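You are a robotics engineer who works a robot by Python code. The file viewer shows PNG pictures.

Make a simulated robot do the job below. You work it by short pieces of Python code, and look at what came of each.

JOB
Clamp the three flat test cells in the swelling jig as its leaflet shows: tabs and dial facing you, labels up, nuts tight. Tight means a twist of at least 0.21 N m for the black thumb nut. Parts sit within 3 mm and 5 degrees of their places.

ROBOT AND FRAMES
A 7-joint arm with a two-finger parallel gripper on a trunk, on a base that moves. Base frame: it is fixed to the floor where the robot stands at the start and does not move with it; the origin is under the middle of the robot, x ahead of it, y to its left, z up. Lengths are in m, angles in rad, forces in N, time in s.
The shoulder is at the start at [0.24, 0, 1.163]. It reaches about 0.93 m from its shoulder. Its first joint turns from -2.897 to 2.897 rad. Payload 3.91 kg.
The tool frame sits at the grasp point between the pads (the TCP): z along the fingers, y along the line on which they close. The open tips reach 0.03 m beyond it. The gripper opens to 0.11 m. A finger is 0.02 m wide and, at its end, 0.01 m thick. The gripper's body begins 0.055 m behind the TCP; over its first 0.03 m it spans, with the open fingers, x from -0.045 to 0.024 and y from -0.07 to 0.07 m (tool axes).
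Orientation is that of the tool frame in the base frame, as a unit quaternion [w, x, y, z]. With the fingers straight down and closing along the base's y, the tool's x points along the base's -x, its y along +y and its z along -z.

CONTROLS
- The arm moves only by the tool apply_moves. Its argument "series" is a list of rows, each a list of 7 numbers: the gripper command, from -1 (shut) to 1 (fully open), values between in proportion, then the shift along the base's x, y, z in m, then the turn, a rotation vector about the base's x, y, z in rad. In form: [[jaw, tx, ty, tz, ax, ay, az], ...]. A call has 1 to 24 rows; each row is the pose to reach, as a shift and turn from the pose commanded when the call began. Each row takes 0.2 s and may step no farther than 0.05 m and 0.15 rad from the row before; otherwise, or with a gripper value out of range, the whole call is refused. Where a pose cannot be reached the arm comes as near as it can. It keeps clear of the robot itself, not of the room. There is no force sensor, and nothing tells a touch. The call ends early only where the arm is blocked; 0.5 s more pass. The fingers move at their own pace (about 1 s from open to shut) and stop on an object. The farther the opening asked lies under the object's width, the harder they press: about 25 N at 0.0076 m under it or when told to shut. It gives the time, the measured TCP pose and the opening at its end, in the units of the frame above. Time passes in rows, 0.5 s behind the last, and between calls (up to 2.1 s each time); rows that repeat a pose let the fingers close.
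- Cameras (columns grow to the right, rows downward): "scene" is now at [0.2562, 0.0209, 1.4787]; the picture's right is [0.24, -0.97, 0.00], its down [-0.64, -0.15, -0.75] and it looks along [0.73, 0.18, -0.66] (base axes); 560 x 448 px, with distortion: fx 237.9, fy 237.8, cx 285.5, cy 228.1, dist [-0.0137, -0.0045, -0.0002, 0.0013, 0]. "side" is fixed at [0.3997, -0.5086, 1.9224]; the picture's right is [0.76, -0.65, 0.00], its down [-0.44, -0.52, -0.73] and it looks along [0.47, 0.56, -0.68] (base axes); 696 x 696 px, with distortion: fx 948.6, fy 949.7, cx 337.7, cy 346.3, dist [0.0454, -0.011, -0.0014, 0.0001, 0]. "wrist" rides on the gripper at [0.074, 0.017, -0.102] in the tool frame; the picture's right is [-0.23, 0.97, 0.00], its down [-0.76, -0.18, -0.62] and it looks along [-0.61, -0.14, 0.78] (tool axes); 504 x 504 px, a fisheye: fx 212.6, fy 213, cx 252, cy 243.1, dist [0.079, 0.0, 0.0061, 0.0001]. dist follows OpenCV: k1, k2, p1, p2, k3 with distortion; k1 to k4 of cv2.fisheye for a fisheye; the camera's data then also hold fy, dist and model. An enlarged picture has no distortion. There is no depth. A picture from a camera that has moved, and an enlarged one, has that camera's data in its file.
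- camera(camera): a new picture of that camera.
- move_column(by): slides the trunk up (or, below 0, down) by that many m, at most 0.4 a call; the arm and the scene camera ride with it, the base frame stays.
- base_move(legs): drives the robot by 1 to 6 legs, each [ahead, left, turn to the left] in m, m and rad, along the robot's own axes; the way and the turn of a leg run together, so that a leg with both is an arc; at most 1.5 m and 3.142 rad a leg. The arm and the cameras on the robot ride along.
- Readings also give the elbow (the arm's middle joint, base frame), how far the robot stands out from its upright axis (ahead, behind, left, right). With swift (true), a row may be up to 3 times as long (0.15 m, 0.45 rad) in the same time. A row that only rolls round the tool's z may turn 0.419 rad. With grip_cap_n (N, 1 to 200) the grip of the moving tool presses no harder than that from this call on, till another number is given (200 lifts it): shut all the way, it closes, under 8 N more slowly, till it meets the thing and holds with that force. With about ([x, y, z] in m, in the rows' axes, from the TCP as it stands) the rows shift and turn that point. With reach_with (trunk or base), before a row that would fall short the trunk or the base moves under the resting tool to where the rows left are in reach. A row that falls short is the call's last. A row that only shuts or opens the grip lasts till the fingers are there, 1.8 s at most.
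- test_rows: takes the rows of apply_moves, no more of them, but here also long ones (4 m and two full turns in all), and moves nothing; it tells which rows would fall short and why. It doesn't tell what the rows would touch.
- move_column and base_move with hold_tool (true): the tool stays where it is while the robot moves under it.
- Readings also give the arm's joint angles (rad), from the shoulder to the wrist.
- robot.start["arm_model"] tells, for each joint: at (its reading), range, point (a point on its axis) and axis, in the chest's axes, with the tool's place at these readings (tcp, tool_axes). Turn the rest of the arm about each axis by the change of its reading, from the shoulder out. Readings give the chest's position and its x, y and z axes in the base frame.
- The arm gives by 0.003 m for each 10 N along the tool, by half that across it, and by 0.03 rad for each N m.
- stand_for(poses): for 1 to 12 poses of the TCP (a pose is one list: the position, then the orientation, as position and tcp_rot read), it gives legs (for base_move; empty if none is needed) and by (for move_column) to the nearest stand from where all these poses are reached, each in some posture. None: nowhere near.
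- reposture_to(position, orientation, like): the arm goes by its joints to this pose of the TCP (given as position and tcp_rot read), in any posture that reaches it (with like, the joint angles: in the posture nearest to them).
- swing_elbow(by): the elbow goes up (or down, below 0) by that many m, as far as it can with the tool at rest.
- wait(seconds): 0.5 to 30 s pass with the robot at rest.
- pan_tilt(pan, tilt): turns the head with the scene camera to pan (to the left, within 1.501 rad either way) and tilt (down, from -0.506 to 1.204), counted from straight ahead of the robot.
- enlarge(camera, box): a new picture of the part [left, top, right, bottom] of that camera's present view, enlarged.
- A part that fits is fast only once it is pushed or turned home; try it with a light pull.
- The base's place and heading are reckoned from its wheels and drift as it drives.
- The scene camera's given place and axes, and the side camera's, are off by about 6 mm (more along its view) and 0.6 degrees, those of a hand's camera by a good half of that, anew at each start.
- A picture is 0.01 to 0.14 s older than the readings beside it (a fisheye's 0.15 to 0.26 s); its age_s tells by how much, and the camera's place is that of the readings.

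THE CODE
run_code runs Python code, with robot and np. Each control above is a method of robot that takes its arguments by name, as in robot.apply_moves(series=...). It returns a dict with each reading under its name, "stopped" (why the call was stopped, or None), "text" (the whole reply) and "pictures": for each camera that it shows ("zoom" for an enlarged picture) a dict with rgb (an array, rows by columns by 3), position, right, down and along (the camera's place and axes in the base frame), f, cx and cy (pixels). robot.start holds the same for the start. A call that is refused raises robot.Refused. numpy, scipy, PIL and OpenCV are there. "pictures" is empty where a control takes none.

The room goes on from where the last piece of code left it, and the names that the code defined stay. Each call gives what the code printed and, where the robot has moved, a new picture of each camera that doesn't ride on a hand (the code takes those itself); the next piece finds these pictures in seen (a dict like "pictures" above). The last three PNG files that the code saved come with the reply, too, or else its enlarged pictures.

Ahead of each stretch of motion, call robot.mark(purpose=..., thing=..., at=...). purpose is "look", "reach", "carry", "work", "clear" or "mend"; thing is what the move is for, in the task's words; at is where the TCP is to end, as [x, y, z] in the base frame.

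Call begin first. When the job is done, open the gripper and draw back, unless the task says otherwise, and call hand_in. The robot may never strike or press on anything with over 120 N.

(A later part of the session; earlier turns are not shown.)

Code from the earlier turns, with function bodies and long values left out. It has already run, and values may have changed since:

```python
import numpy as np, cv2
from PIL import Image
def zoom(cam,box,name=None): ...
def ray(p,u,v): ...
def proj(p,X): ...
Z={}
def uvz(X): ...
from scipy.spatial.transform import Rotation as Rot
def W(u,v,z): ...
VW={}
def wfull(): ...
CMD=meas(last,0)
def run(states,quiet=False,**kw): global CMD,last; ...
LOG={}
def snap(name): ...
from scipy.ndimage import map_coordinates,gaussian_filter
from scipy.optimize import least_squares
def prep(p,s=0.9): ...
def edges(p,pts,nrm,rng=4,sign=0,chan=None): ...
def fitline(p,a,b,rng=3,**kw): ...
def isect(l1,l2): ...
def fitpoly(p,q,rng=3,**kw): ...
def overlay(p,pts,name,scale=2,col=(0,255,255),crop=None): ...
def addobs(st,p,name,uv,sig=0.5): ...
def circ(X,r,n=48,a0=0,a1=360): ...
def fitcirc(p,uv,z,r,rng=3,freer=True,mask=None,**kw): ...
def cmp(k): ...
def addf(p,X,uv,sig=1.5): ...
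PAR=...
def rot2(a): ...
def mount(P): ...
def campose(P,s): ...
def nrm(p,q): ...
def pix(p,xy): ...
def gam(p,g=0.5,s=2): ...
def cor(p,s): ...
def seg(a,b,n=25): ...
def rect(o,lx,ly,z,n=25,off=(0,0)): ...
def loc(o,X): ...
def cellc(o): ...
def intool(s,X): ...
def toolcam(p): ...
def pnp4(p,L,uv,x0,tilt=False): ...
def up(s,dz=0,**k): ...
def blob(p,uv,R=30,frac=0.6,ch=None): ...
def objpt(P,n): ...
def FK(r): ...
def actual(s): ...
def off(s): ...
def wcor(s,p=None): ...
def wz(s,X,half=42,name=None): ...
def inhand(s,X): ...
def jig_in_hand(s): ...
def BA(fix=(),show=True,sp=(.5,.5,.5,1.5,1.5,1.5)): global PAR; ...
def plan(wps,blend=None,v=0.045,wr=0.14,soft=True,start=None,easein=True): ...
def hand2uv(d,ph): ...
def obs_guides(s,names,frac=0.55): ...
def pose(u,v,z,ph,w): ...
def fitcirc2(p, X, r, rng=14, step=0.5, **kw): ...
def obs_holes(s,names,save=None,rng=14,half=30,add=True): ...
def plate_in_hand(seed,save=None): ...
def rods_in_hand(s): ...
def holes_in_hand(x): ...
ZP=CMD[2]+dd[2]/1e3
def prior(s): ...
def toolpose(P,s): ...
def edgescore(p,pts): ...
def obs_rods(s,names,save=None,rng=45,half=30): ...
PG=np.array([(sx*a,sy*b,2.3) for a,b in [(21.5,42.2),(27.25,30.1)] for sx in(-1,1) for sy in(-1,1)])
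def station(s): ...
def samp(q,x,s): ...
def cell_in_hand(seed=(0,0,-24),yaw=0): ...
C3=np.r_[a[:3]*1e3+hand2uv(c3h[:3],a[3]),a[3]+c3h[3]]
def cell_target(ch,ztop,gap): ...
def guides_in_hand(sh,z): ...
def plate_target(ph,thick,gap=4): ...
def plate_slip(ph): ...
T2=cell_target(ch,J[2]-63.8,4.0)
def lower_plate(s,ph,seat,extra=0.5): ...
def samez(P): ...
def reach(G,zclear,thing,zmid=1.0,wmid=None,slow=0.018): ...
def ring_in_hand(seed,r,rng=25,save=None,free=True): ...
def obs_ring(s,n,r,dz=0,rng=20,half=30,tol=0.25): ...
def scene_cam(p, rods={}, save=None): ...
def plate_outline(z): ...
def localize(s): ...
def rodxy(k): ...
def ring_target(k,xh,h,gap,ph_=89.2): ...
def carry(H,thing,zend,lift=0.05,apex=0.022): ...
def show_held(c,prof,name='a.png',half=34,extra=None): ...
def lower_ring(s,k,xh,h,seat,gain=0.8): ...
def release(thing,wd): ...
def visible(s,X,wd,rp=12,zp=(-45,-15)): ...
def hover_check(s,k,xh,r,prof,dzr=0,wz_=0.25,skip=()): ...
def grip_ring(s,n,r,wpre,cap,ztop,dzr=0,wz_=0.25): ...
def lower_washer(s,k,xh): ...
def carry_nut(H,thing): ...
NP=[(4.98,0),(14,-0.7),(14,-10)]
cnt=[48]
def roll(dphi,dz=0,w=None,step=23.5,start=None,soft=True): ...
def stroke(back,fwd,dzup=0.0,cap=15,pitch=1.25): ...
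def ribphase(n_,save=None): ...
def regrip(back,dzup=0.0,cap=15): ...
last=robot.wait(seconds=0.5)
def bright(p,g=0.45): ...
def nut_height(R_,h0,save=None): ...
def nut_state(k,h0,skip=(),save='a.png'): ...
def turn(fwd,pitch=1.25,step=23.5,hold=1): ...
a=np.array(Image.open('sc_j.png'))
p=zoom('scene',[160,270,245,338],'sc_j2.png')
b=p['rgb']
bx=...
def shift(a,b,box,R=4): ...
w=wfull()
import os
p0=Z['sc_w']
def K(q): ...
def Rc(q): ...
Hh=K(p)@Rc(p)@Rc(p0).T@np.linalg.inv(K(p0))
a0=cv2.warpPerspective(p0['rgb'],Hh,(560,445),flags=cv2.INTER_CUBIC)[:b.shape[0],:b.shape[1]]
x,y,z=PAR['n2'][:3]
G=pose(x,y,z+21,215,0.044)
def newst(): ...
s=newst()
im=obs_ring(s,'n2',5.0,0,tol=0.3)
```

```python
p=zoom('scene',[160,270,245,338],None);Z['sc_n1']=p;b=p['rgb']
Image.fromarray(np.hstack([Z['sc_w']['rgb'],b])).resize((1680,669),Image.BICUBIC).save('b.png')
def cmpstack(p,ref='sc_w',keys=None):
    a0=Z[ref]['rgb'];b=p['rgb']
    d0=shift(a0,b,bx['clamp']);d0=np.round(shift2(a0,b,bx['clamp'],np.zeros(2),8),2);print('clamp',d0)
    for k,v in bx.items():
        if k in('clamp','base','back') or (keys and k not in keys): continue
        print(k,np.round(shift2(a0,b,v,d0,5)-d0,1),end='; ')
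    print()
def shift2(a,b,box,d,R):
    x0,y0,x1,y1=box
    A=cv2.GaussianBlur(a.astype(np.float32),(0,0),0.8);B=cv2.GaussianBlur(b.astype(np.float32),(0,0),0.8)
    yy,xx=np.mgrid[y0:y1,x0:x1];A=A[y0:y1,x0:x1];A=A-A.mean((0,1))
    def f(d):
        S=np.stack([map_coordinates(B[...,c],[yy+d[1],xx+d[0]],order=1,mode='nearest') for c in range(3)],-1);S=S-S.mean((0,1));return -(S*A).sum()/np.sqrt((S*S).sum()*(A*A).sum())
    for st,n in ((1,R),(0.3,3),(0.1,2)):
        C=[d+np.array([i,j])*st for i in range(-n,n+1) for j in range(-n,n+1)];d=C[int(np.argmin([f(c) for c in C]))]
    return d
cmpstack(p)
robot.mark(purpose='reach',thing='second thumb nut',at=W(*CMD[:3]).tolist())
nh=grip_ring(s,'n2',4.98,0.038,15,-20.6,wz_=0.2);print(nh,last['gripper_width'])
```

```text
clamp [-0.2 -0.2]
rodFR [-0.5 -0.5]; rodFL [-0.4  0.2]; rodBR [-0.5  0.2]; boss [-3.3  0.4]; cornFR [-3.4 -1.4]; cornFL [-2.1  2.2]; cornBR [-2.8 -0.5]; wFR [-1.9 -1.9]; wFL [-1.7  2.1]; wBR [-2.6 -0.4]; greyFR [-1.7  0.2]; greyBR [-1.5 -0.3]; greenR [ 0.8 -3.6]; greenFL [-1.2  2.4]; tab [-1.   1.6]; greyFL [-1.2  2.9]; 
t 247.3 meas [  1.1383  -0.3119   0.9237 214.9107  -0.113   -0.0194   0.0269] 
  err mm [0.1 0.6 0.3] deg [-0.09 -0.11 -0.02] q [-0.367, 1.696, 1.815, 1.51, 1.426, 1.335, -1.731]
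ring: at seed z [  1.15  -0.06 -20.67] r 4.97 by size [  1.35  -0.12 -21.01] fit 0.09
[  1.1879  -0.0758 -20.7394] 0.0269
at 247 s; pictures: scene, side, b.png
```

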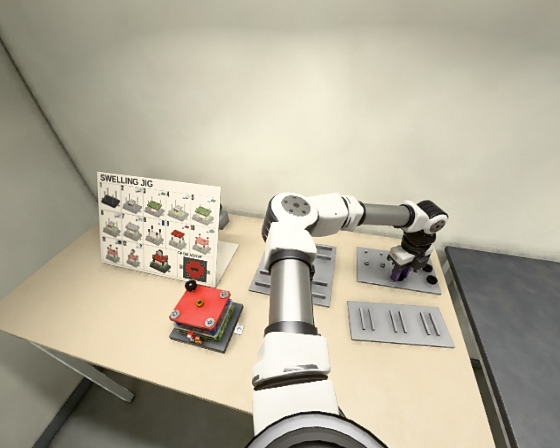

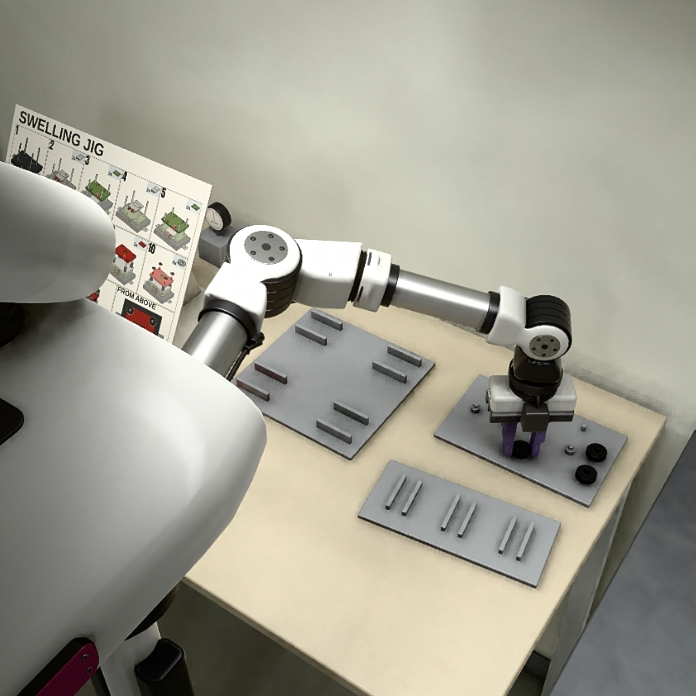

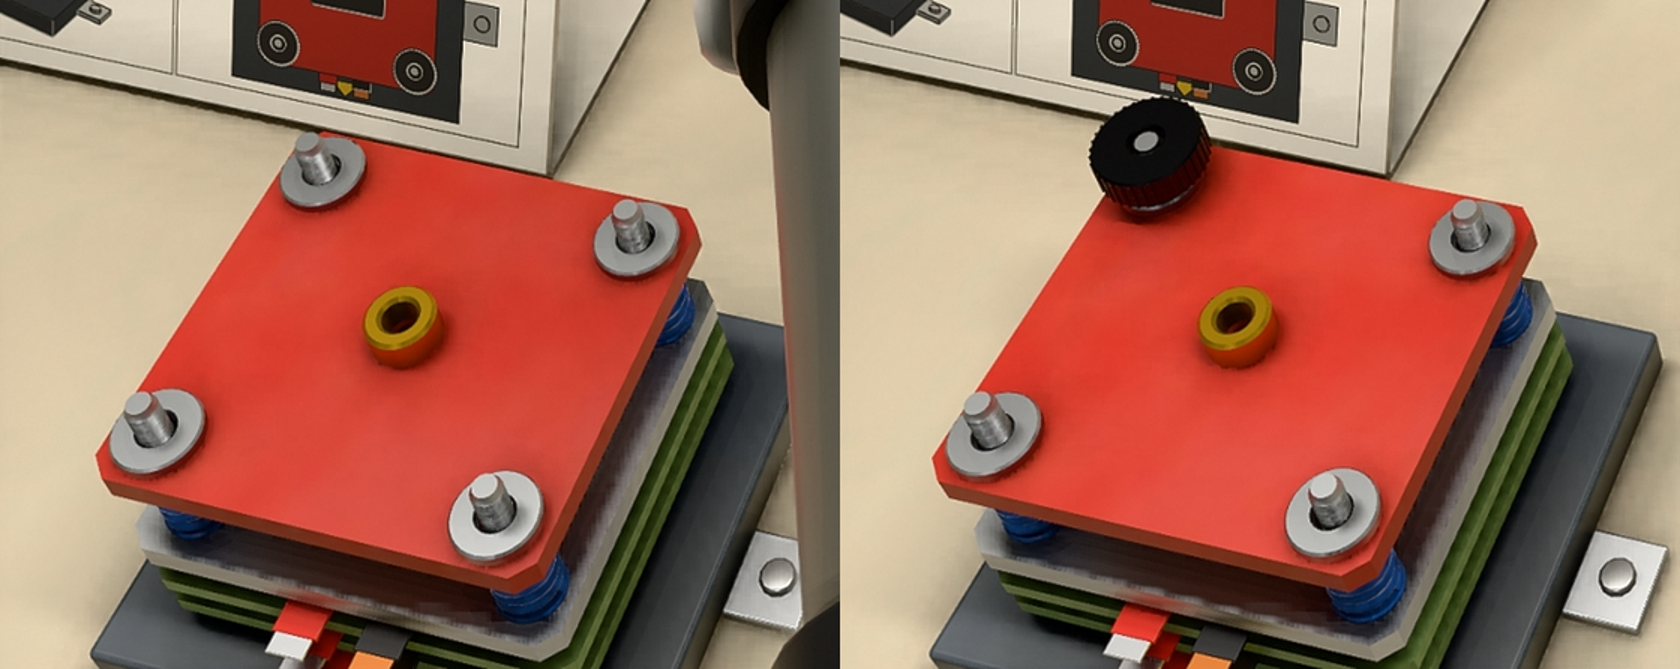

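```python
H=ring_target('FR',nh,15,4,321);print(H)
carry_nut(H,'second thumb nut')
cnt[0]+=1;s='p%d'%cnt[0]
nh=hover_check(s,'FR',nh,4.98,NP,wz_=0.1,skip=('BL',))
```

```text
[  0.8456   0.1508   1.0251 321.       0.       0.       0.    ]
rows 17
t 251.0 meas [  0.8437   0.1512   1.0242 321.0587   0.0496  -0.1543   0.0268] 
  err mm [-1.8  0.4 -0.9] deg [ 0.06  0.05 -0.15] q [-2.025, 1.913, 1.529, 2.318, 1.29, 1.368, -2.749]
p67 fk [-1.1  1.3 -1.4] [ 0.8 -2.7  2.7] | tcp [-1.8  0.4 -0.9] [ 0.9 -2.7  1. ] | cam [-0.4  1.6 -1.4] [ 0.7 -3.8  1.4] |
rodFL [ 3.1 -5.7] 2.99 0.17 31.7 True
loc p67 [ 0.28 -0.39 -0.09 -0.12 -0.07 -0.1 ] res 0.1 off [-0.96  0.87 -1.33] [ 0.15  0.04 -0.16]
ring: at seed z [  1.29  -0.07 -20.74] r 5.02 by size [  0.77   0.08 -19.88] fit 0.06
rod in hand [  1.6004   0.1296 -39.2121] part [  1.238   -0.0575 -20.6534]
at 251 s; pictures: scene, side, c.png, a.png
```

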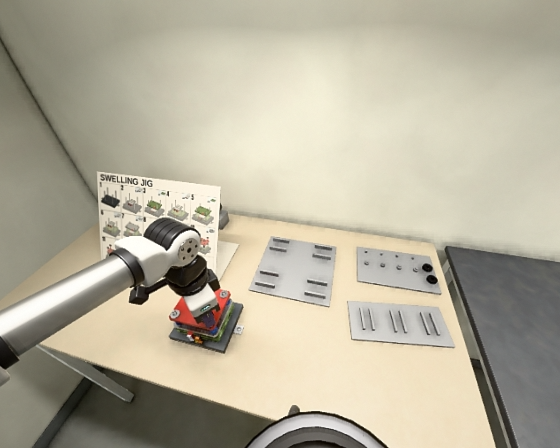

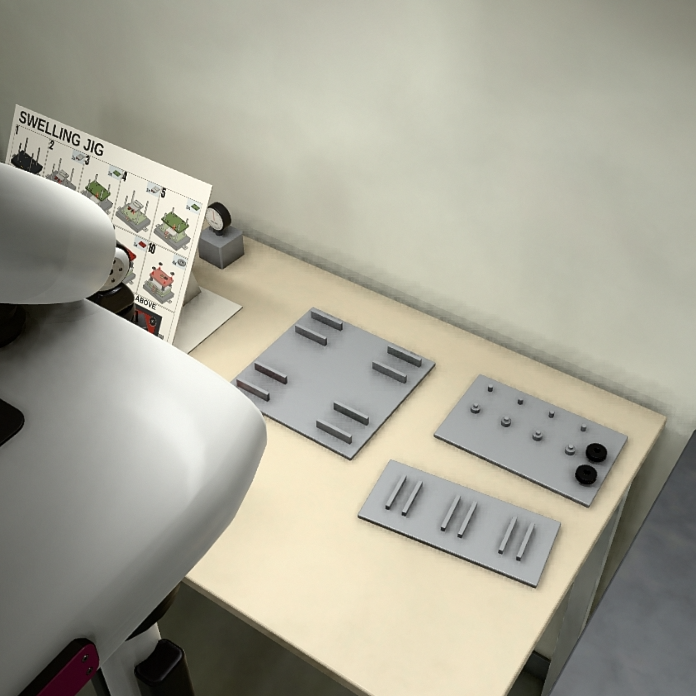

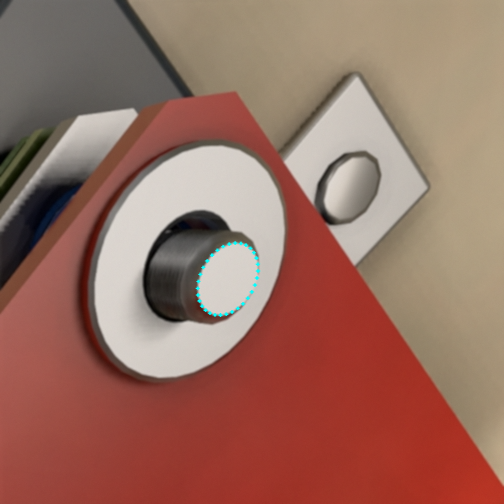

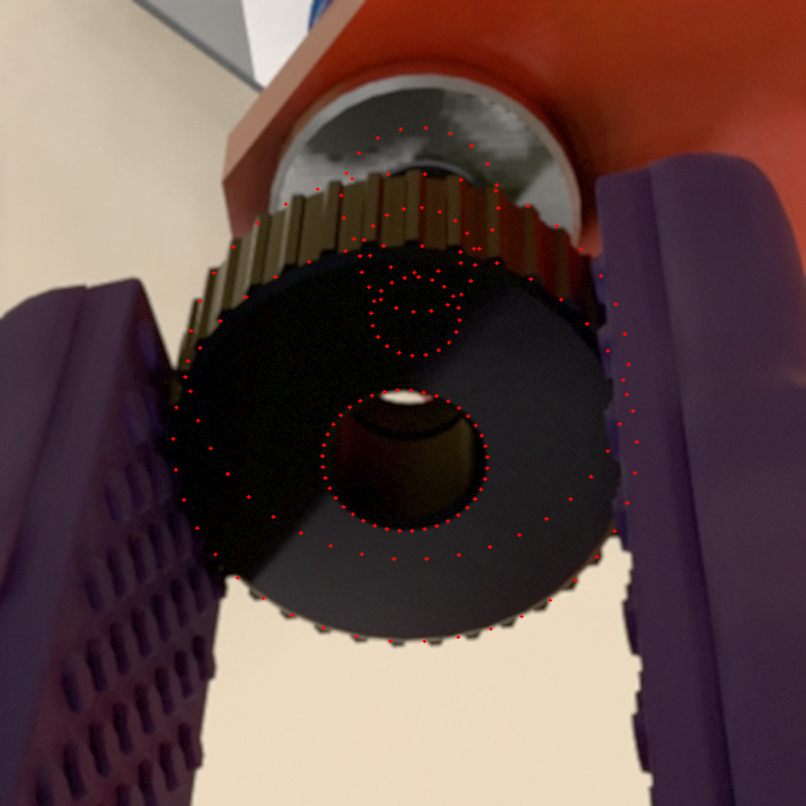

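```python
R_=inhand(s,objpt(PAR,'rodFR'))
def lower_nut(R_,nh,press=0.8):
    t=up(CMD,-(nh[2]-R_[2]-5.7+press)/1e3);t[:2]+=hand2uv(R_-nh,CMD[3])[:2]/1e3*0.8
    run(plan([t],v=0.006))
lower_nut(R_,nh)
s,n_,h=nut_state('FR',5.7,skip=('BL',),save='a.png')
print(ribphase(n_)[:2])
```

```text
t 252.2 meas [  0.8463   0.1504   1.0121 321.0587   0.0496  -0.1543   0.0268] 
  err mm [ 0.4 -0.3  0.6] deg [ 0.06  0.05 -0.15] q [-2.014, 1.902, 1.562, 2.325, 1.321, 1.349, -2.759]
rodFL [0.5 7.1] 3.0 0.13 35.0 True
loc p68 [-0.34  0.21 -0.06  0.02  0.05  2.5 ] res 0.0 off [-0.79  0.47  0.25] [ 0.11  0.02 -0.22]
rod fit r 2.8 shift [ 0.76 -0.18  0.  ] nut top over rod top 5.45 score 16.8 11.5
nut in hand [  1.68   0.02 -21.69] width 0.0268 age 0.165
(-1.6355448944457935, 87.69984378615437)
at 252 s; pictures: scene, side, a.png
```

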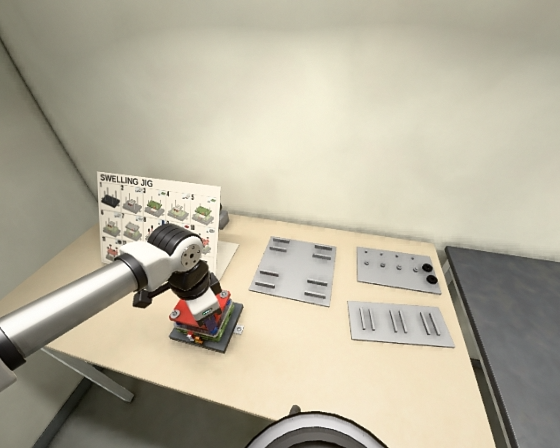

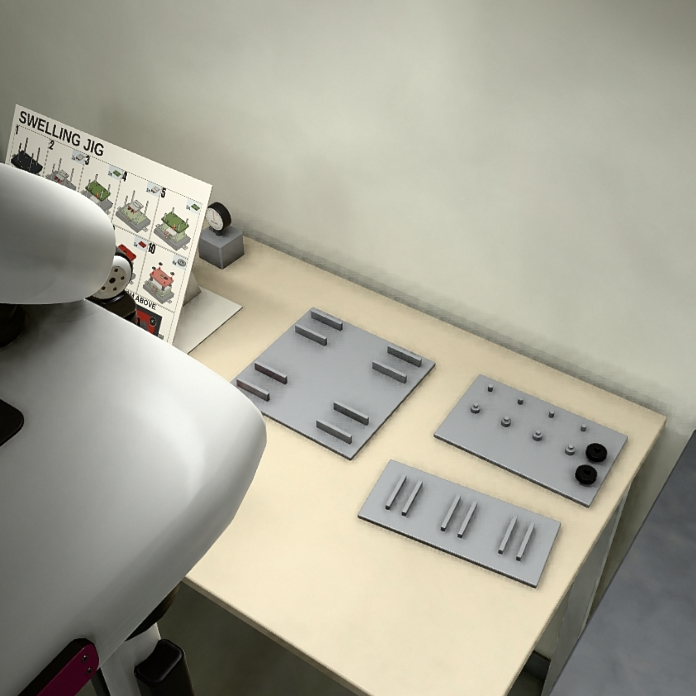

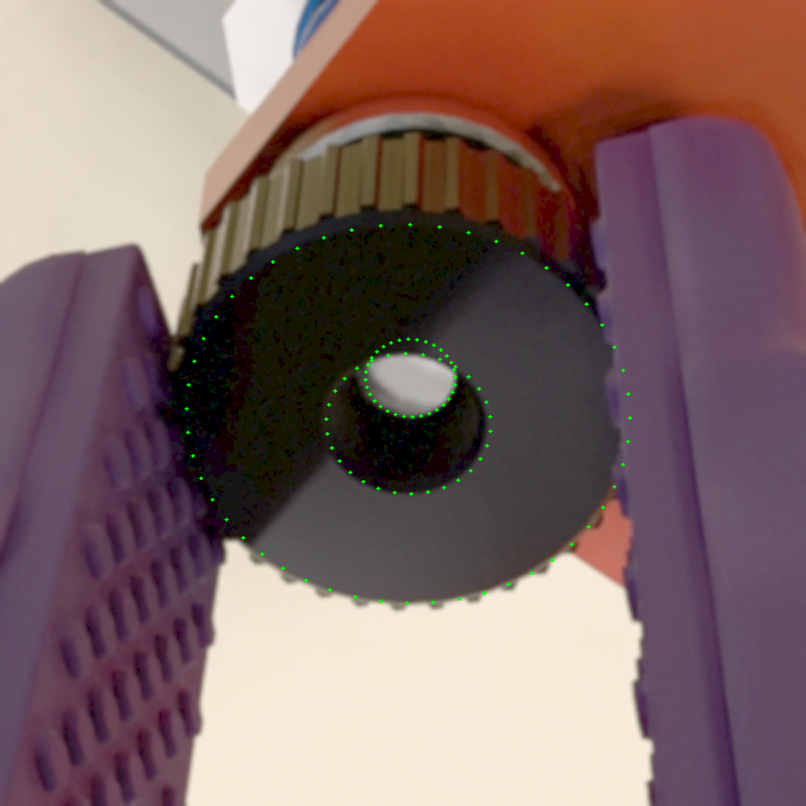

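```python
def turn2(fwd,xh,extra=0.0,pitch=1.25,step=23.5,hold=1,quiet=False,**kw):
    s0=CMD.copy();c=s0[:2]*1e3+rot2(s0[3])@np.array(xh[:2])
    st=roll(-fwd,-pitch*fwd/360/1e3,step=step)
    for i,a in enumerate(st):
        a[:2]=(c-rot2(a[3])@np.array(xh[:2]))/1e3;a[2]-=extra/1e3*min(1,(i+1)/2)
    st+=[st[-1]]*hold
    return st
robot.mark(purpose='work',thing='second thumb nut',at=W(*CMD[:3]).tolist())
st=turn2(324,[1.1,0],extra=1.4)
try:
    run(st)
except robot.Refused as e:
    print('refused',e)
s,n_,h=nut_state('FR',4.6,skip=('BL',),save='a.png')
print(ribphase(n_)[:2])
```

```text
t 255.7 meas [ 0.8455  0.1504  1.0098 -3.226  -0.0186 -0.1131  0.0254] 
  err mm [-0.2  0.3  0.9] deg [-0.23 -0.02 -0.11] q [-1.986, 1.553, 1.424, 2.327, 1.484, 1.688, 2.838]
rodFL [0.  6.6] 3.0 0.14 22.1 True
loc p69 [-0.33 -0.   -0.32 -0.08  0.03  2.85] res 0.1 off [-0.87  0.71 -0.16] [ 0.03  0.04 -0.12]
rod fit r 3.02 shift [-0.26 -0.09 -0.  ] nut top over rod top 4.6 score 16.0 9.3
nut in hand [  0.95  -0.06 -19.6 ] width 0.0254 age 0.188
(2.5178452614369657, 62.50580883088154)
at 256 s; pictures: scene, side, a.png
```

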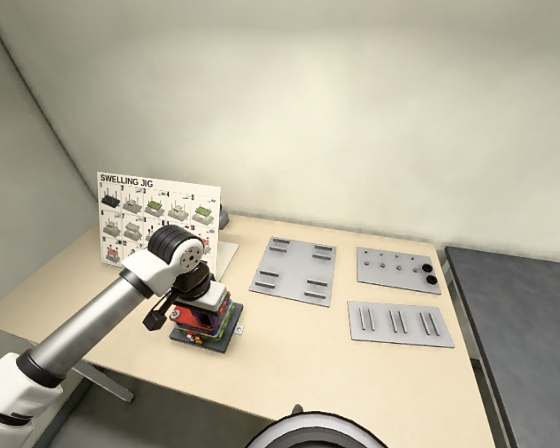

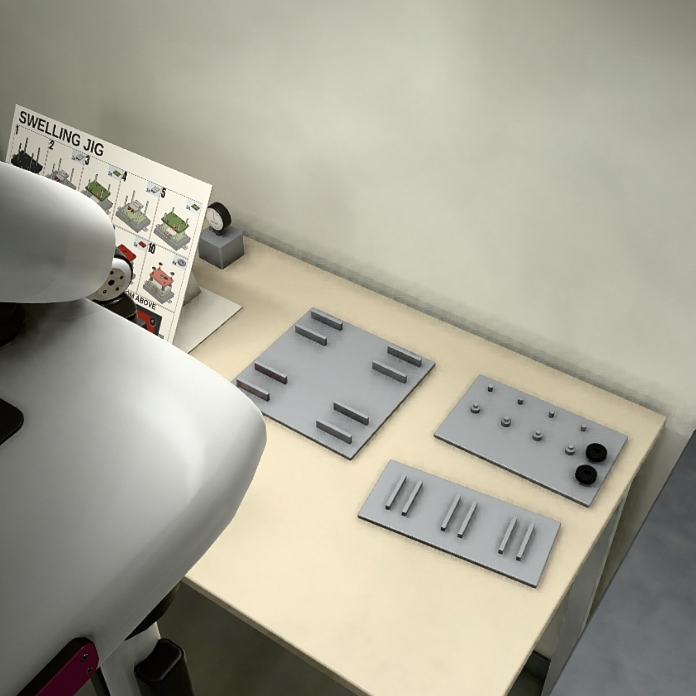

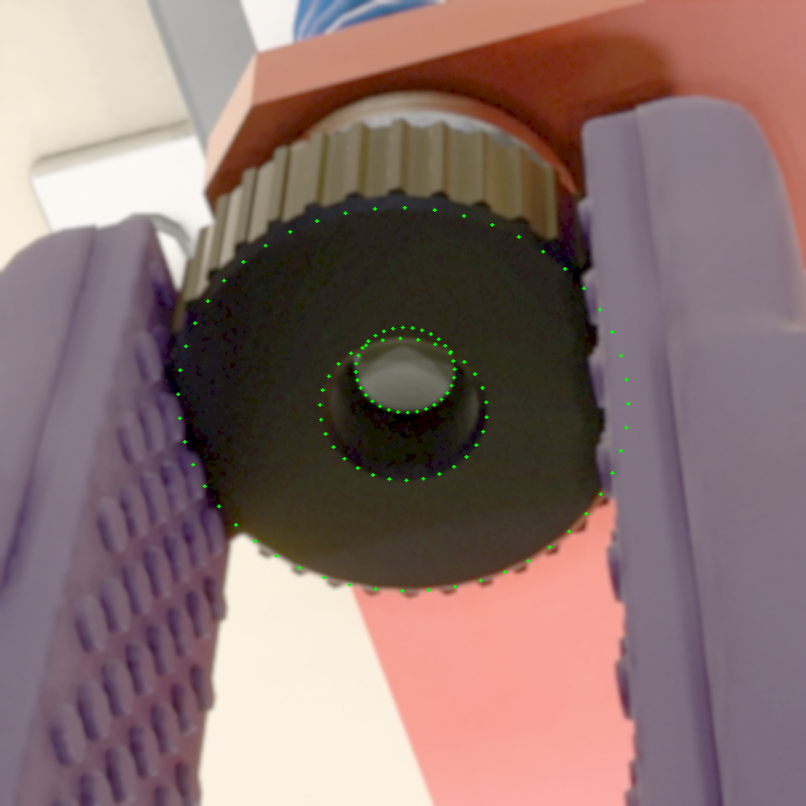

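```python
def regrip2(back,duv=(0,0),dz=0.0,cap=15,wopen=0.037):
    s0=up(CMD,w=wopen)
    st=roll(back,dz/1e3,start=s0,soft=False);n=len(st)
    for i,a in enumerate(st): a[:2]+=np.array(duv)/1e3*(i+1)/n
    st=[s0]+st;st.append(up(st[-1],w=0))
    run(st,quiet=True,grip_cap_n=cap)
    print('regrip width',last['gripper_width'],'q7',last['joint angles'][6])
print(CMD,rodxy('FR'))
duv=hand2uv(n_,CMD[3])[:2]*0.8;print(duv)
regrip2(324,duv,0.8)
run(turn2(324,[0,0]))
s,n_,h=nut_state('FR',3.5,skip=('BL',),save='a.png')
print(ribphase(n_)[:2])
```

```text
[ 0.8456  0.1501  1.0089 -3.      0.      0.      0.    ] [846.0415 150.7601 984.5877]
[ 0.7582 -0.0894]
regrip width 0.0266 q7 -2.765
t 264.2 meas [ 0.8461  0.1515  1.0076 -2.9981  0.0183  0.1131  0.0253] 
  err mm [-0.3  1.5 -1. ] deg [0.   0.02 0.11] q [-1.981, 1.553, 1.424, 2.323, 1.482, 1.691, 2.834]
rodFL [-0.1  8.7] 3.0 0.15 19.9 True
loc p70 [-0.43  0.   -0.41 -0.1   0.04  3.76] res 0.1 off [-0.79  0.75 -1.23] [ 0.24 -0.04  0.07]
rod fit r 3.05 shift [-0.21 -0.15  0.  ] nut top over rod top 3.5 score 16.3 9.7
nut in hand [  0.24  -0.08 -19.3 ] width 0.0253 age 0.164
(-2.6555996274205205, 57.941045838844516)
at 264 s; pictures: scene, side, a.png
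```

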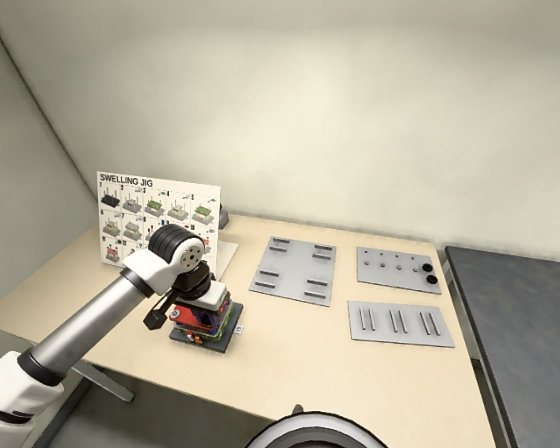

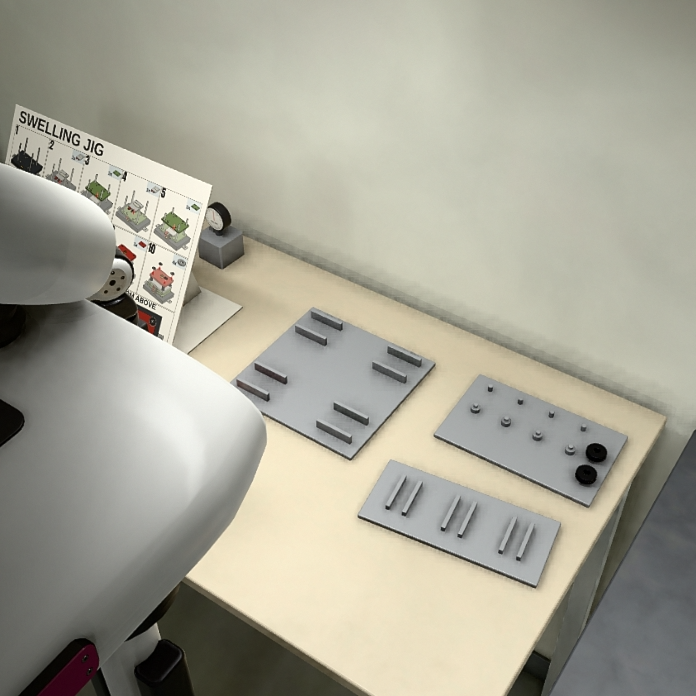

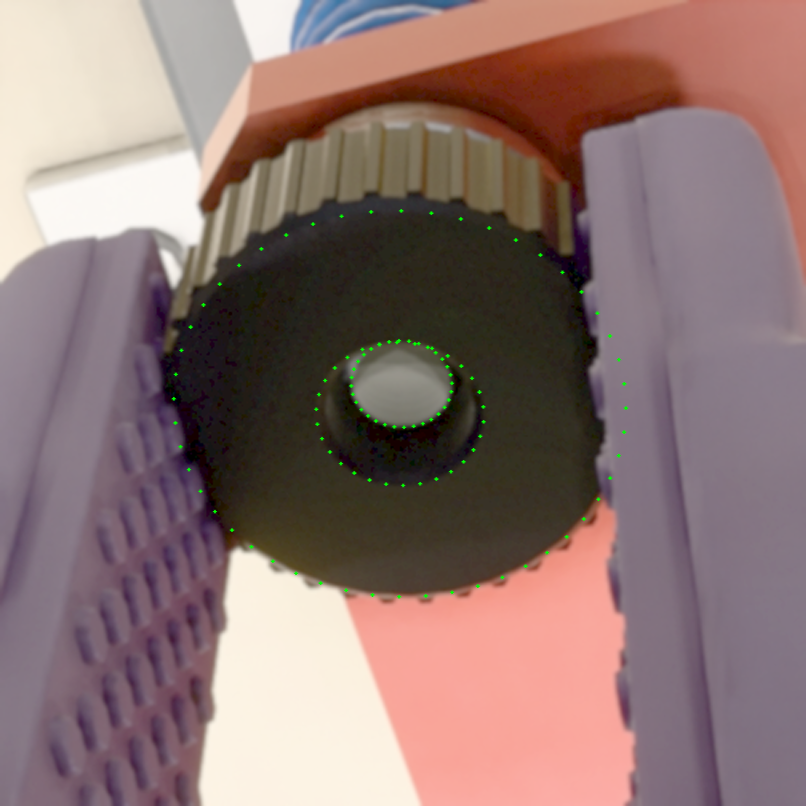

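```python
regrip2(324,(0,0),0.6)
s,n_,h=nut_state('FR',3.5,skip=('BL',),save=None)
print(ribphase(n_)[:2])
run(turn2(324,[0,0]))
s,n_,h=nut_state('FR',2.5,skip=('BL',),save='a.png')
print(ribphase(n_)[:2])
p=zoom('scene',[160,270,245,338],'b.png');cmpstack(p,keys=['rodFL','cornFL','wFL','rodBR','wBR','cornBR','greyFR','cornFR','greenFL'])
```

```text
regrip width 0.0263 q7 -2.777
rodFL [-6.2  0.1] 2.98 0.13 34.0 True
loc p71 [ 0.1   0.32  0.31  0.12  0.   -1.65] res 0.0 off [-0.27  0.43 -1.22] [ 0.19  0.07 -0.12]
rod fit r 3.09 shift [ 0.15 -0.27 -0.  ] nut top over rod top 3.6 score 20.6 12.4
nut in hand [ -0.16  -0.1  -19.81] width 0.0263 age 0.183
(3.2235415315163873, 100.79681475329294)
t 272.8 meas [ 0.8466  0.1495  1.0076 -3.226  -0.0186 -0.1131  0.0256] 
  err mm [ 0.2 -0.4 -0.5] deg [-0.23 -0.02 -0.11] q [-1.983, 1.539, 1.424, 2.327, 1.494, 1.695, 2.836]
rodFL [-3.3 -0.2] 3.0 0.11 20.3 True
loc p72 [-0.06  0.19  0.23  0.08  0.02  0.14] res 0.0 off [-0.31  0.53 -1.06] [-0.11 -0.02 -0.26]
rod fit r 3.06 shift [-0.15 -0.38  0.  ] nut top over rod top 2.4 score 16.2 10.3
nut in hand [ -0.32  -0.13 -20.05] width 0.0256 age 0.173
(2.463571179044487, 58.839142659003656)
clamp [-0.1  0.1]
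rodFL [-0.3  0.1]; rodBR [-6.1 -6.1]; cornFR [-4.7  6.1]; cornFL [-2.2  2.5]; cornBR [-2.7  0.7]; wFL [-1.8  2.5]; wBR [-6.1 -6.1]; greyFR [-1.5  1.7]; greenFL [-0.8  2.6];
at 273 s; pictures: scene, side, a.png, b.png
```

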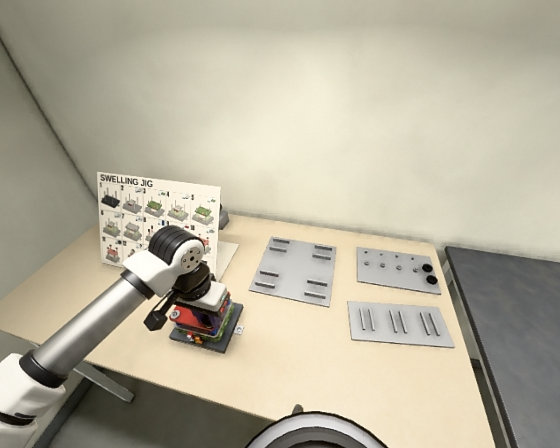

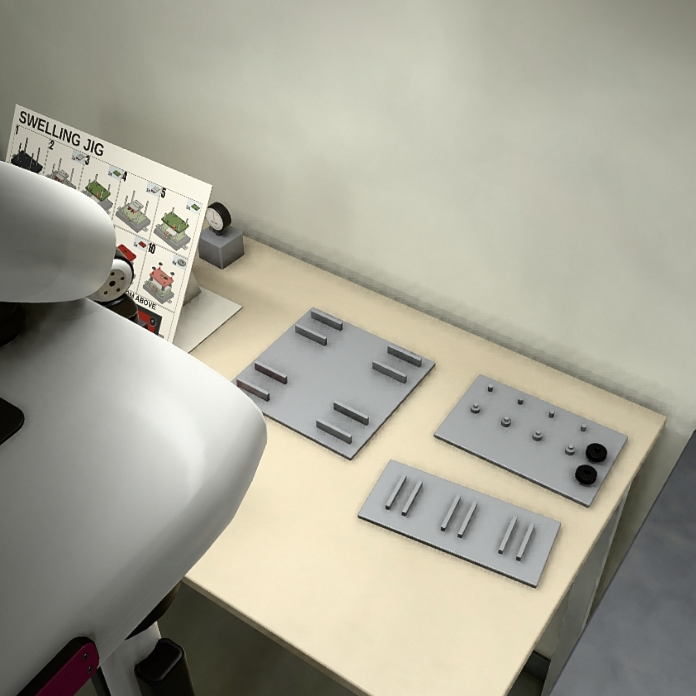

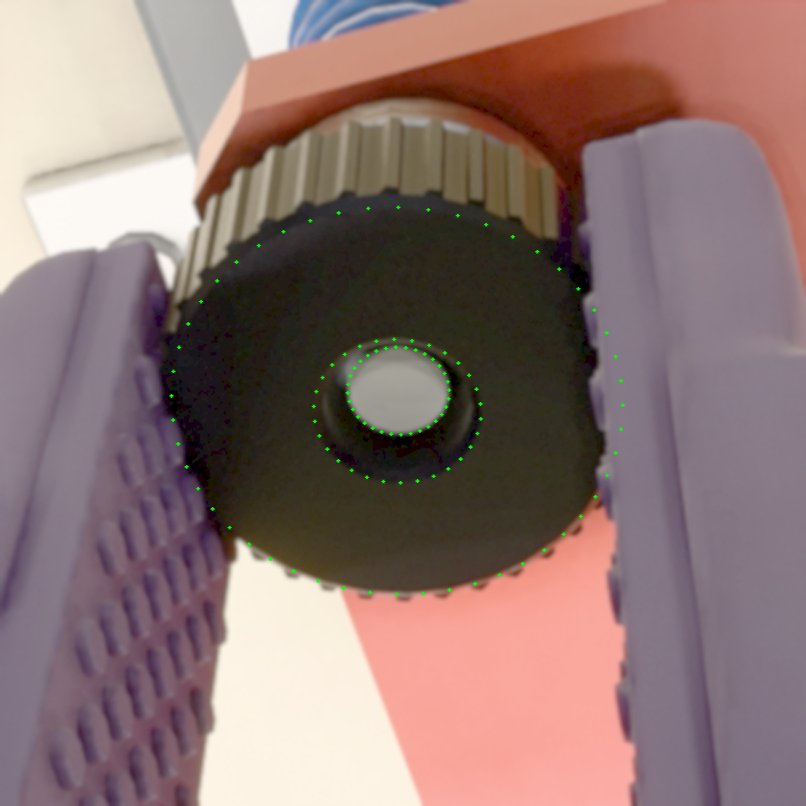

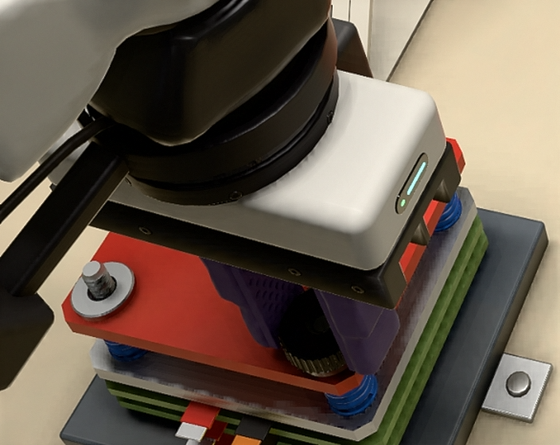

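```python
def depthpt(q,uv):
    o,d=ray(q,*uv);o_=uvz(o);d_=uvz(o+d)-o_;best=None
    def hit(t,cond):
        nonlocal best
        if t>0 and cond(o_+t*d_) and (best is None or t<best): best=t
    hit((0.88-o_[2])/d_[2],lambda P:0.71<P[0]<1.33 and -0.5<P[1]<1.0)
    nl=np.array([0.26,0,-0.151]);hit((np.array([0.98,0,0.88])-o_)@nl/(d_@nl),lambda P:0.23<P[1]<0.655 and 0.88<P[2]<1.14)
    hit((0-o_[2])/d_[2],lambda P:True);hit((1.34-o_[0])/d_[0],lambda P:True)
    j=PAR['jig']/1e3
    for z in (0.968,0.935,0.91):
        t=(z-o_[2])/d_[2];P=o_+t*d_
        if t>0 and abs(P[0]-j[0])<0.058 and abs(P[1]-j[1])<0.064: return None
    if best is None: return None
    if (o_+best*d_)[0]<0.70: return None
    return o+best*d
def vo(sa,sb,save=None):
    A=VW[sa]['full'];B=VW[sb]['full'];qa=cor(A,sa)
    def g(p):
        x=cv2.cvtColor(p['rgb'],cv2.COLOR_RGB2GRAY).astype(np.float32);x=np.log(x+20);x=x-cv2.GaussianBlur(x,(0,0),10);return np.clip(128+x*200,0,255).astype(np.uint8)
    ga,gb=g(A),g(B);m=np.zeros((504,504),np.uint8);cv2.circle(m,(252,243),255,255,-1)
    cv2.fillPoly(m,[np.array([[20,400],[85,290],[160,275],[185,185],[240,180],[295,180],[315,255],[410,245],[490,400],[440,504],[60,504]])],0)
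    pts=cv2.goodFeaturesToTrack(ga,400,0.02,5,mask=m)[:,0]
    X=[depthpt(qa,p) for p in pts];ok=[i for i,x in enumerate(X) if x is not None];pts=pts[ok];X=np.array([X[i] for i in ok])
    p2,stt,err=cv2.calcOpticalFlowPyrLK(ga,gb,pts[:,None],None,winSize=(13,13),maxLevel=2);p2=p2[:,0];ok=stt[:,0]>0
    X,pts,p2=X[ok],pts[ok],p2[ok];Ra=np.stack([qa['right'],qa['down'],qa['along']],1);c=toolpose(PAR,sa)[0]
    def f(x):
        R=Rot.from_rotvec(x[3:]/1e3).as_matrix();q=dict(qa);R2=R@Ra
        q.update(position=c+x[:3]/1e3+R@(qa['position']-c),right=R2[:,0],down=R2[:,1],along=R2[:,2]);return (proj(q,X)-p2).ravel()
    r=least_squares(f,np.ones(6)*0.1,loss='cauchy',f_scale=0.2);Cv=np.linalg.inv(r.jac.T@r.jac)*0.15**2
    if save: overlay(A,pts,save,2)
    lag=np.degrees(r.x[5]/1e3)-(LOG[sb]['cmd'][3]-LOG[sa]['cmd'][3])
    print(sa,sb,'n',len(X),'res',np.median(np.abs(r.fun)).round(2),'shift',np.round(r.x[:3],2),'tilt',np.round(np.degrees(r.x[3:5]/1e3),2),'yaw lag',round(lag,3),'+-',round(np.degrees(np.sqrt(Cv[5,5])/1e3),3));return lag
vo('p69','p70','a.png');vo('p69','p72');vo('p70','p72')
for s_ in ['p69','p70','p72']:
    q=np.array(LOG[s_]['r']['joint angles']);print(q)
```

```text
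p69 p70 n 111 res 0.06 shift [ 0.99  0.15 -1.04] tilt [-0.12  0.36] yaw lag 0.235 +- 0.008
p69 p72 n 111 res 0.1 shift [ 1.74 -0.15 -1.3 ] tilt [-0.03  0.12] yaw lag -0.12 +- 0.009
p70 p72 n 120 res 0.06 shift [ 0.77 -0.16 -0.16] tilt [ 0.07 -0.22] yaw lag -0.369 +- 0.007
[-1.986  1.553  1.424  2.327  1.484  1.688  2.838]
[-1.981  1.553  1.424  2.323  1.482  1.691  2.834]
[-1.983  1.539  1.424  2.327  1.494  1.695  2.836]
at 273 s; pictures: a.png
```

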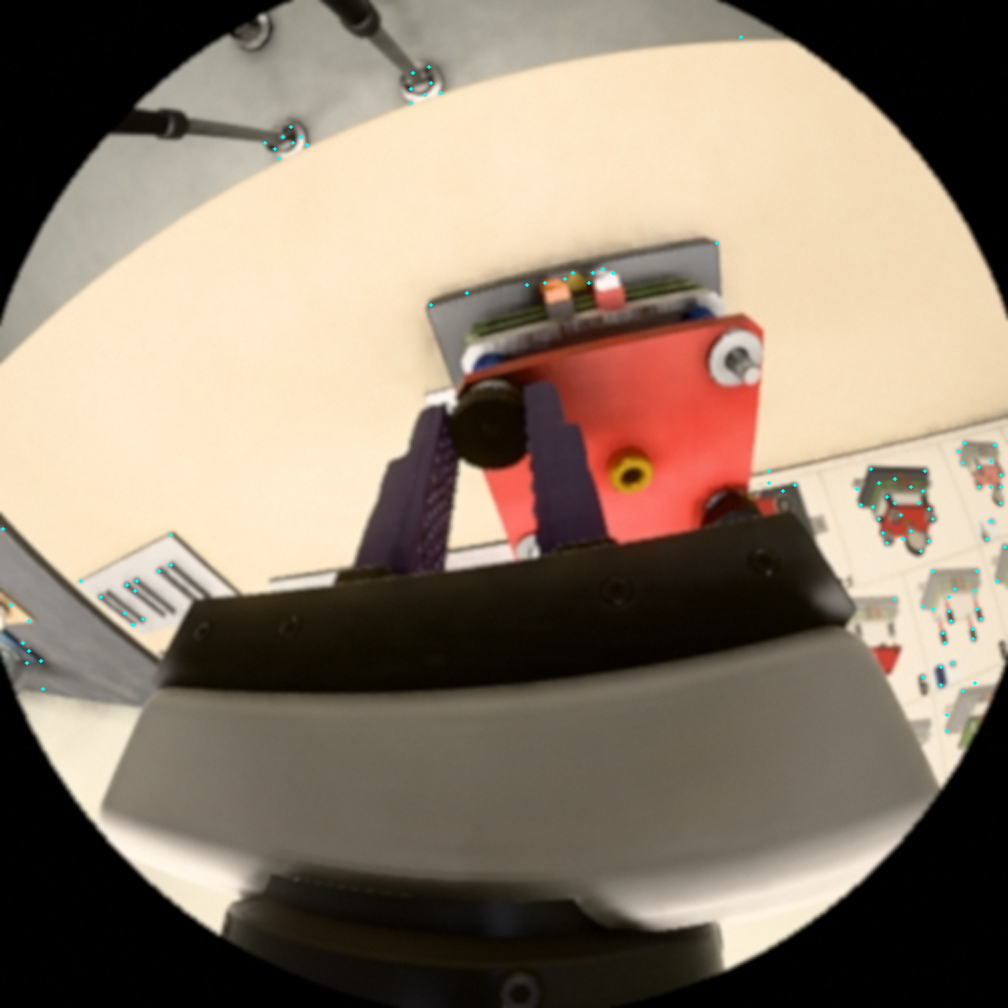

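```python
regrip2(324,(0,0),0.3)
run(turn2(324,[0,0]))
s,n_,h=nut_state('FR',1.5,skip=('BL',),save='a.png')
print(ribphase(n_)[:2]);vo('p69',s)
p=zoom('scene',[160,270,245,338],'b.png');cmpstack(p,keys=['rodFL','cornFL','wFL','cornBR','greyFR','greyBR','greenFL'])
```

```text
regrip width 0.0268 q7 -2.772
t 282.1 meas [ 0.8466  0.1507  1.0077 -2.5425 -0.1906  0.262   0.0254] 
  err mm [0.2 0.7 0.4] deg [ 0.46 -0.19  0.26] q [-1.981, 1.548, 1.421, 2.321, 1.48, 1.698, 2.829]
rodFL [ 3.1 -0.6] 3.0 0.13 19.3 True
loc p73 [ 0.1  -0.17 -0.17 -0.07 -0.02 -0.48] res 0.0 off [-0.88  0.67 -0.57] [ 0.39 -0.22  0.21]
rod fit r 3.12 shift [-0.11 -0.37  0.  ] nut top over rod top 1.35 score 16.5 11.0
nut in hand [  0.48  -0.14 -20.76] width 0.0254 age 0.18
(-2.2505459818946396, 48.580587583607226)
p69 p73 n 111 res 0.09 shift [ 0.95 -0.03 -1.59] tilt [-0.35  0.46] yaw lag 0.29 +- 0.009
clamp [-0.9 -3.3]
rodFL [-1.4 -0.7]; cornFL [-3.3  2.4]; cornBR [-2.1  1.3]; wFL [-2.6  2.5]; greyFR [-1.5  2.7]; greyBR [-1.6 -0.4]; greenFL [-2.3  2.3];
at 282 s; pictures: scene, side, a.png, b.png
```

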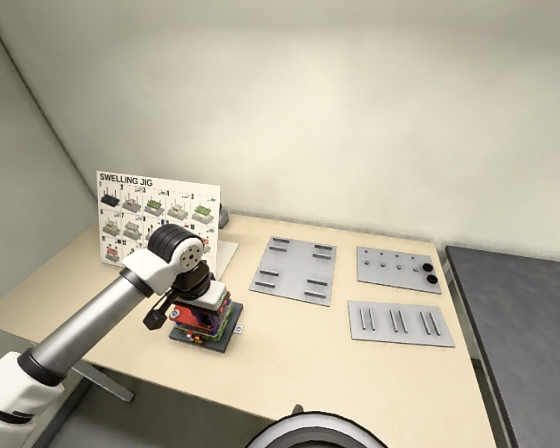

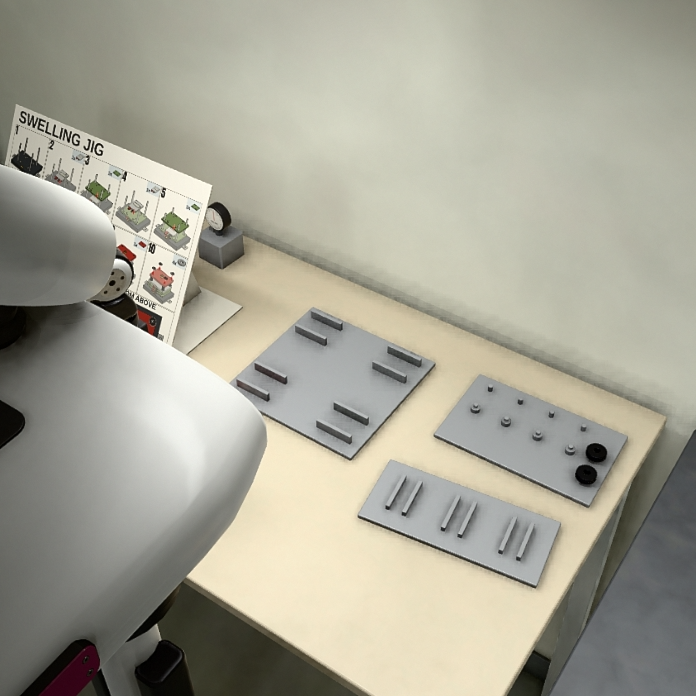

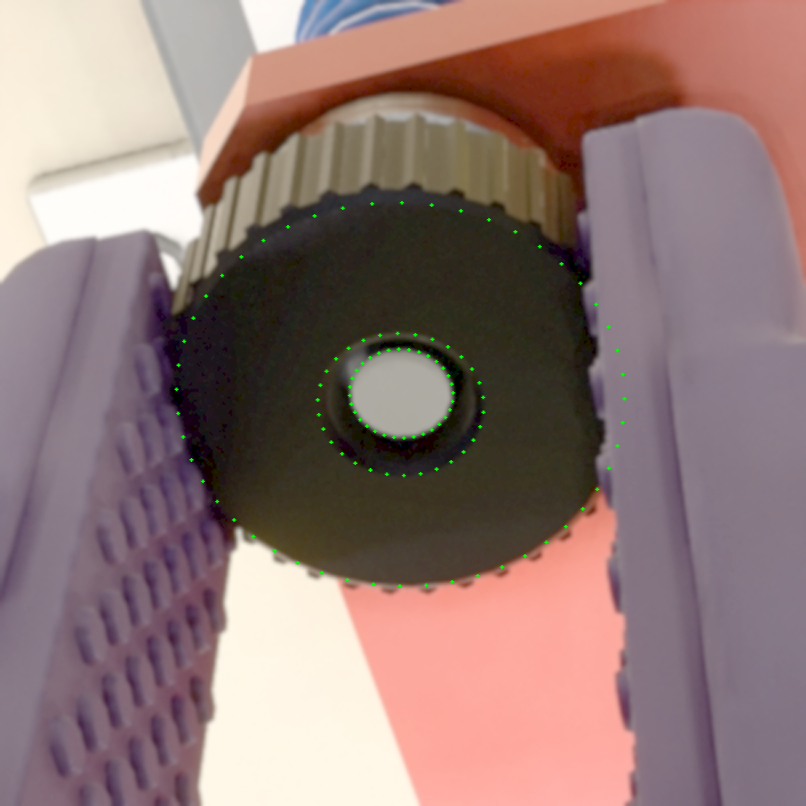

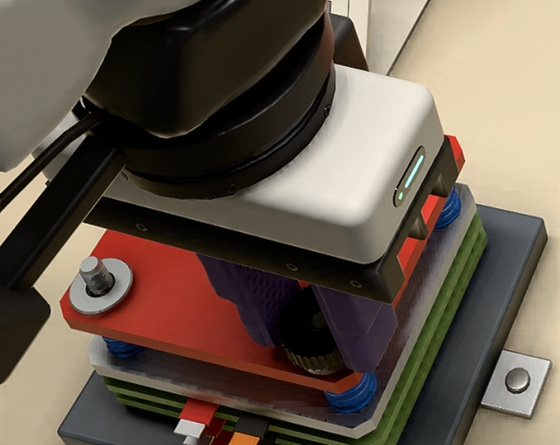

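```python
import linecache,re
ks=sorted([k for k in linecache.cache if re.fullmatch(r'code\d+',k)],key=lambda k:int(k[4:]))
print(len(ks))
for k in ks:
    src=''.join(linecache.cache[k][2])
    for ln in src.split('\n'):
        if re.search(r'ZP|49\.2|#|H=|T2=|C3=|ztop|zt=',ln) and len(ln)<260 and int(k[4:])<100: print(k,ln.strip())
for k in ['c1','c2','c3','g1','g2','gy','red','s1','w1','n1']: print(k,np.round(PAR[k],2))
print(ZP,PG,T2,C3)
```

```text
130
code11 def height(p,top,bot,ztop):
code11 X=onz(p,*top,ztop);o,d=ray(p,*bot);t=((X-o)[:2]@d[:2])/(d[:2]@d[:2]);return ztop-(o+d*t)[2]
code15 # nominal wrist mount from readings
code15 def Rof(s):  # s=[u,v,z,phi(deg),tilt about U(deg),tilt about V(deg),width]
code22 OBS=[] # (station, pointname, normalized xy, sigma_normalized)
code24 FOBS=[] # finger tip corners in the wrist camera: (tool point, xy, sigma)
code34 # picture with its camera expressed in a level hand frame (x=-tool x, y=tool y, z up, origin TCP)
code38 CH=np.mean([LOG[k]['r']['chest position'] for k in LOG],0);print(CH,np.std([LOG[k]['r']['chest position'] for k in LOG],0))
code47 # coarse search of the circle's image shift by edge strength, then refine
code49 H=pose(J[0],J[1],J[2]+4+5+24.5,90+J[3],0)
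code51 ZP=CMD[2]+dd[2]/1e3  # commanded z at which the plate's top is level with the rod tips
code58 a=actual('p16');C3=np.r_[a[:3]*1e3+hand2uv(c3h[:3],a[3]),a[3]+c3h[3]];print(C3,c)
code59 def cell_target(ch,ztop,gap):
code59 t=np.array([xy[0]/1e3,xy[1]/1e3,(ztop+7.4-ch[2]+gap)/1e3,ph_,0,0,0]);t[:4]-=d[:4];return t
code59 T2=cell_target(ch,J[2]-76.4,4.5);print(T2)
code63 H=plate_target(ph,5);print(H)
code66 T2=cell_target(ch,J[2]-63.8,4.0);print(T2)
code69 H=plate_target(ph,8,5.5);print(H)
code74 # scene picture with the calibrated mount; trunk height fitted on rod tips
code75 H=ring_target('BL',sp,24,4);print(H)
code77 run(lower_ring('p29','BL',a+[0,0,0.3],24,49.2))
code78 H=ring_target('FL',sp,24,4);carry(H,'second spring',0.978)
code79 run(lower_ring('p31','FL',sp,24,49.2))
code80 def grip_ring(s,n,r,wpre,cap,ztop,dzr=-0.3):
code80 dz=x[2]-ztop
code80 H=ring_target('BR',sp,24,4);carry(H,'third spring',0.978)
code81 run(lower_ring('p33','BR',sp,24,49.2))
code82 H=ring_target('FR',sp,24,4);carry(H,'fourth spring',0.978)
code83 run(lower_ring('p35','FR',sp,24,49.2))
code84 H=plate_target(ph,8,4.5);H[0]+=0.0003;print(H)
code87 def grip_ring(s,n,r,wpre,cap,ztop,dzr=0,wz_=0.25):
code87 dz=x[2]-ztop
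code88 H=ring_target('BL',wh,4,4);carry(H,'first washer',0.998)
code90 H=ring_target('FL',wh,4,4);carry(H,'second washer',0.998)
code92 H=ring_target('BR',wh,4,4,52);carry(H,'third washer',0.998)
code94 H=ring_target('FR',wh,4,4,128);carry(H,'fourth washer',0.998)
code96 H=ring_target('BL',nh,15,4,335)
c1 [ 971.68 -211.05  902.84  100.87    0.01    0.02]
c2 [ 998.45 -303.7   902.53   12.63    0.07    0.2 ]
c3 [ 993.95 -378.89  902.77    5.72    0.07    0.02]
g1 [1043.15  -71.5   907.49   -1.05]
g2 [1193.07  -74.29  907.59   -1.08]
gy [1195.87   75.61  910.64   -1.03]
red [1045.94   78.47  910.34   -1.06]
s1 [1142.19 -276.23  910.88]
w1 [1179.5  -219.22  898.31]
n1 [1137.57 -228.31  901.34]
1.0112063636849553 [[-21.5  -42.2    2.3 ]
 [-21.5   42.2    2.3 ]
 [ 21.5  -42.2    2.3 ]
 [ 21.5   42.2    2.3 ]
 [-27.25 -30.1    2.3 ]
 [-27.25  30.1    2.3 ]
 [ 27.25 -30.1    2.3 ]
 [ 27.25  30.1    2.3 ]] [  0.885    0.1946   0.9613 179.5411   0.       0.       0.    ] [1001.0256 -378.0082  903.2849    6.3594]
at 282 s; pictures: none, as the robot has not moved
```

```python
regrip2(324,(0,0),0.0)
s,n_,h=nut_state('FR',1.35,skip=('BL',),save=None)
print(ribphase(n_)[:2])
run(turn2(170,[0,0],step=20))
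s,n_,h=nut_state('FR',0.9,skip=('BL',),save='a.png')
print(ribphase(n_)[:2])
```

```text
regrip width 0.0265 q7 -2.775
rodFL [0.  1.4] 2.99 0.12 33.7 True
loc p74 [-0.07  0.05 -0.01  0.01  0.01  0.47] res 0.0 off [-0.19  0.45  0.17] [ 0.1  -0.04  0.11]
rod fit r 3.14 shift [ 0.32 -0.36 -0.  ] nut top over rod top 1.35 score 19.8 12.5
nut in hand [  0.    -0.16 -21.5 ] width 0.0265 age 0.165
(3.786026577240632, 93.76606993915178)
t 290.0 meas [  0.8453   0.1503   1.0068 151.2741   0.0201  -0.2555   0.0255] 
  err mm [-1.1  0.4  0.1] deg [ 0.27  0.02 -0.26] q [-1.997, 1.655, 1.477, 2.327, 1.445, 1.58, 0.155]
rodBR [ 6.5 -3.4] 2.98 0.12 28.7 True
loc p75 [ 0.07  0.34  0.37  0.07 -0.09  2.41] res 0.0 off [-0.76  0.85  0.23] [ 0.32 -0.03 -0.06]
rod fit r 3.11 shift [ 0.75 -0.08 -0.  ] nut top over rod top 0.7 score 14.7 10.7
nut in hand [  0.39  -0.21 -21.62] width 0.0255 age 0.158
(2.8995655893245864, 91.1742673156248)
at 290 s; pictures: scene, side, a.png
```

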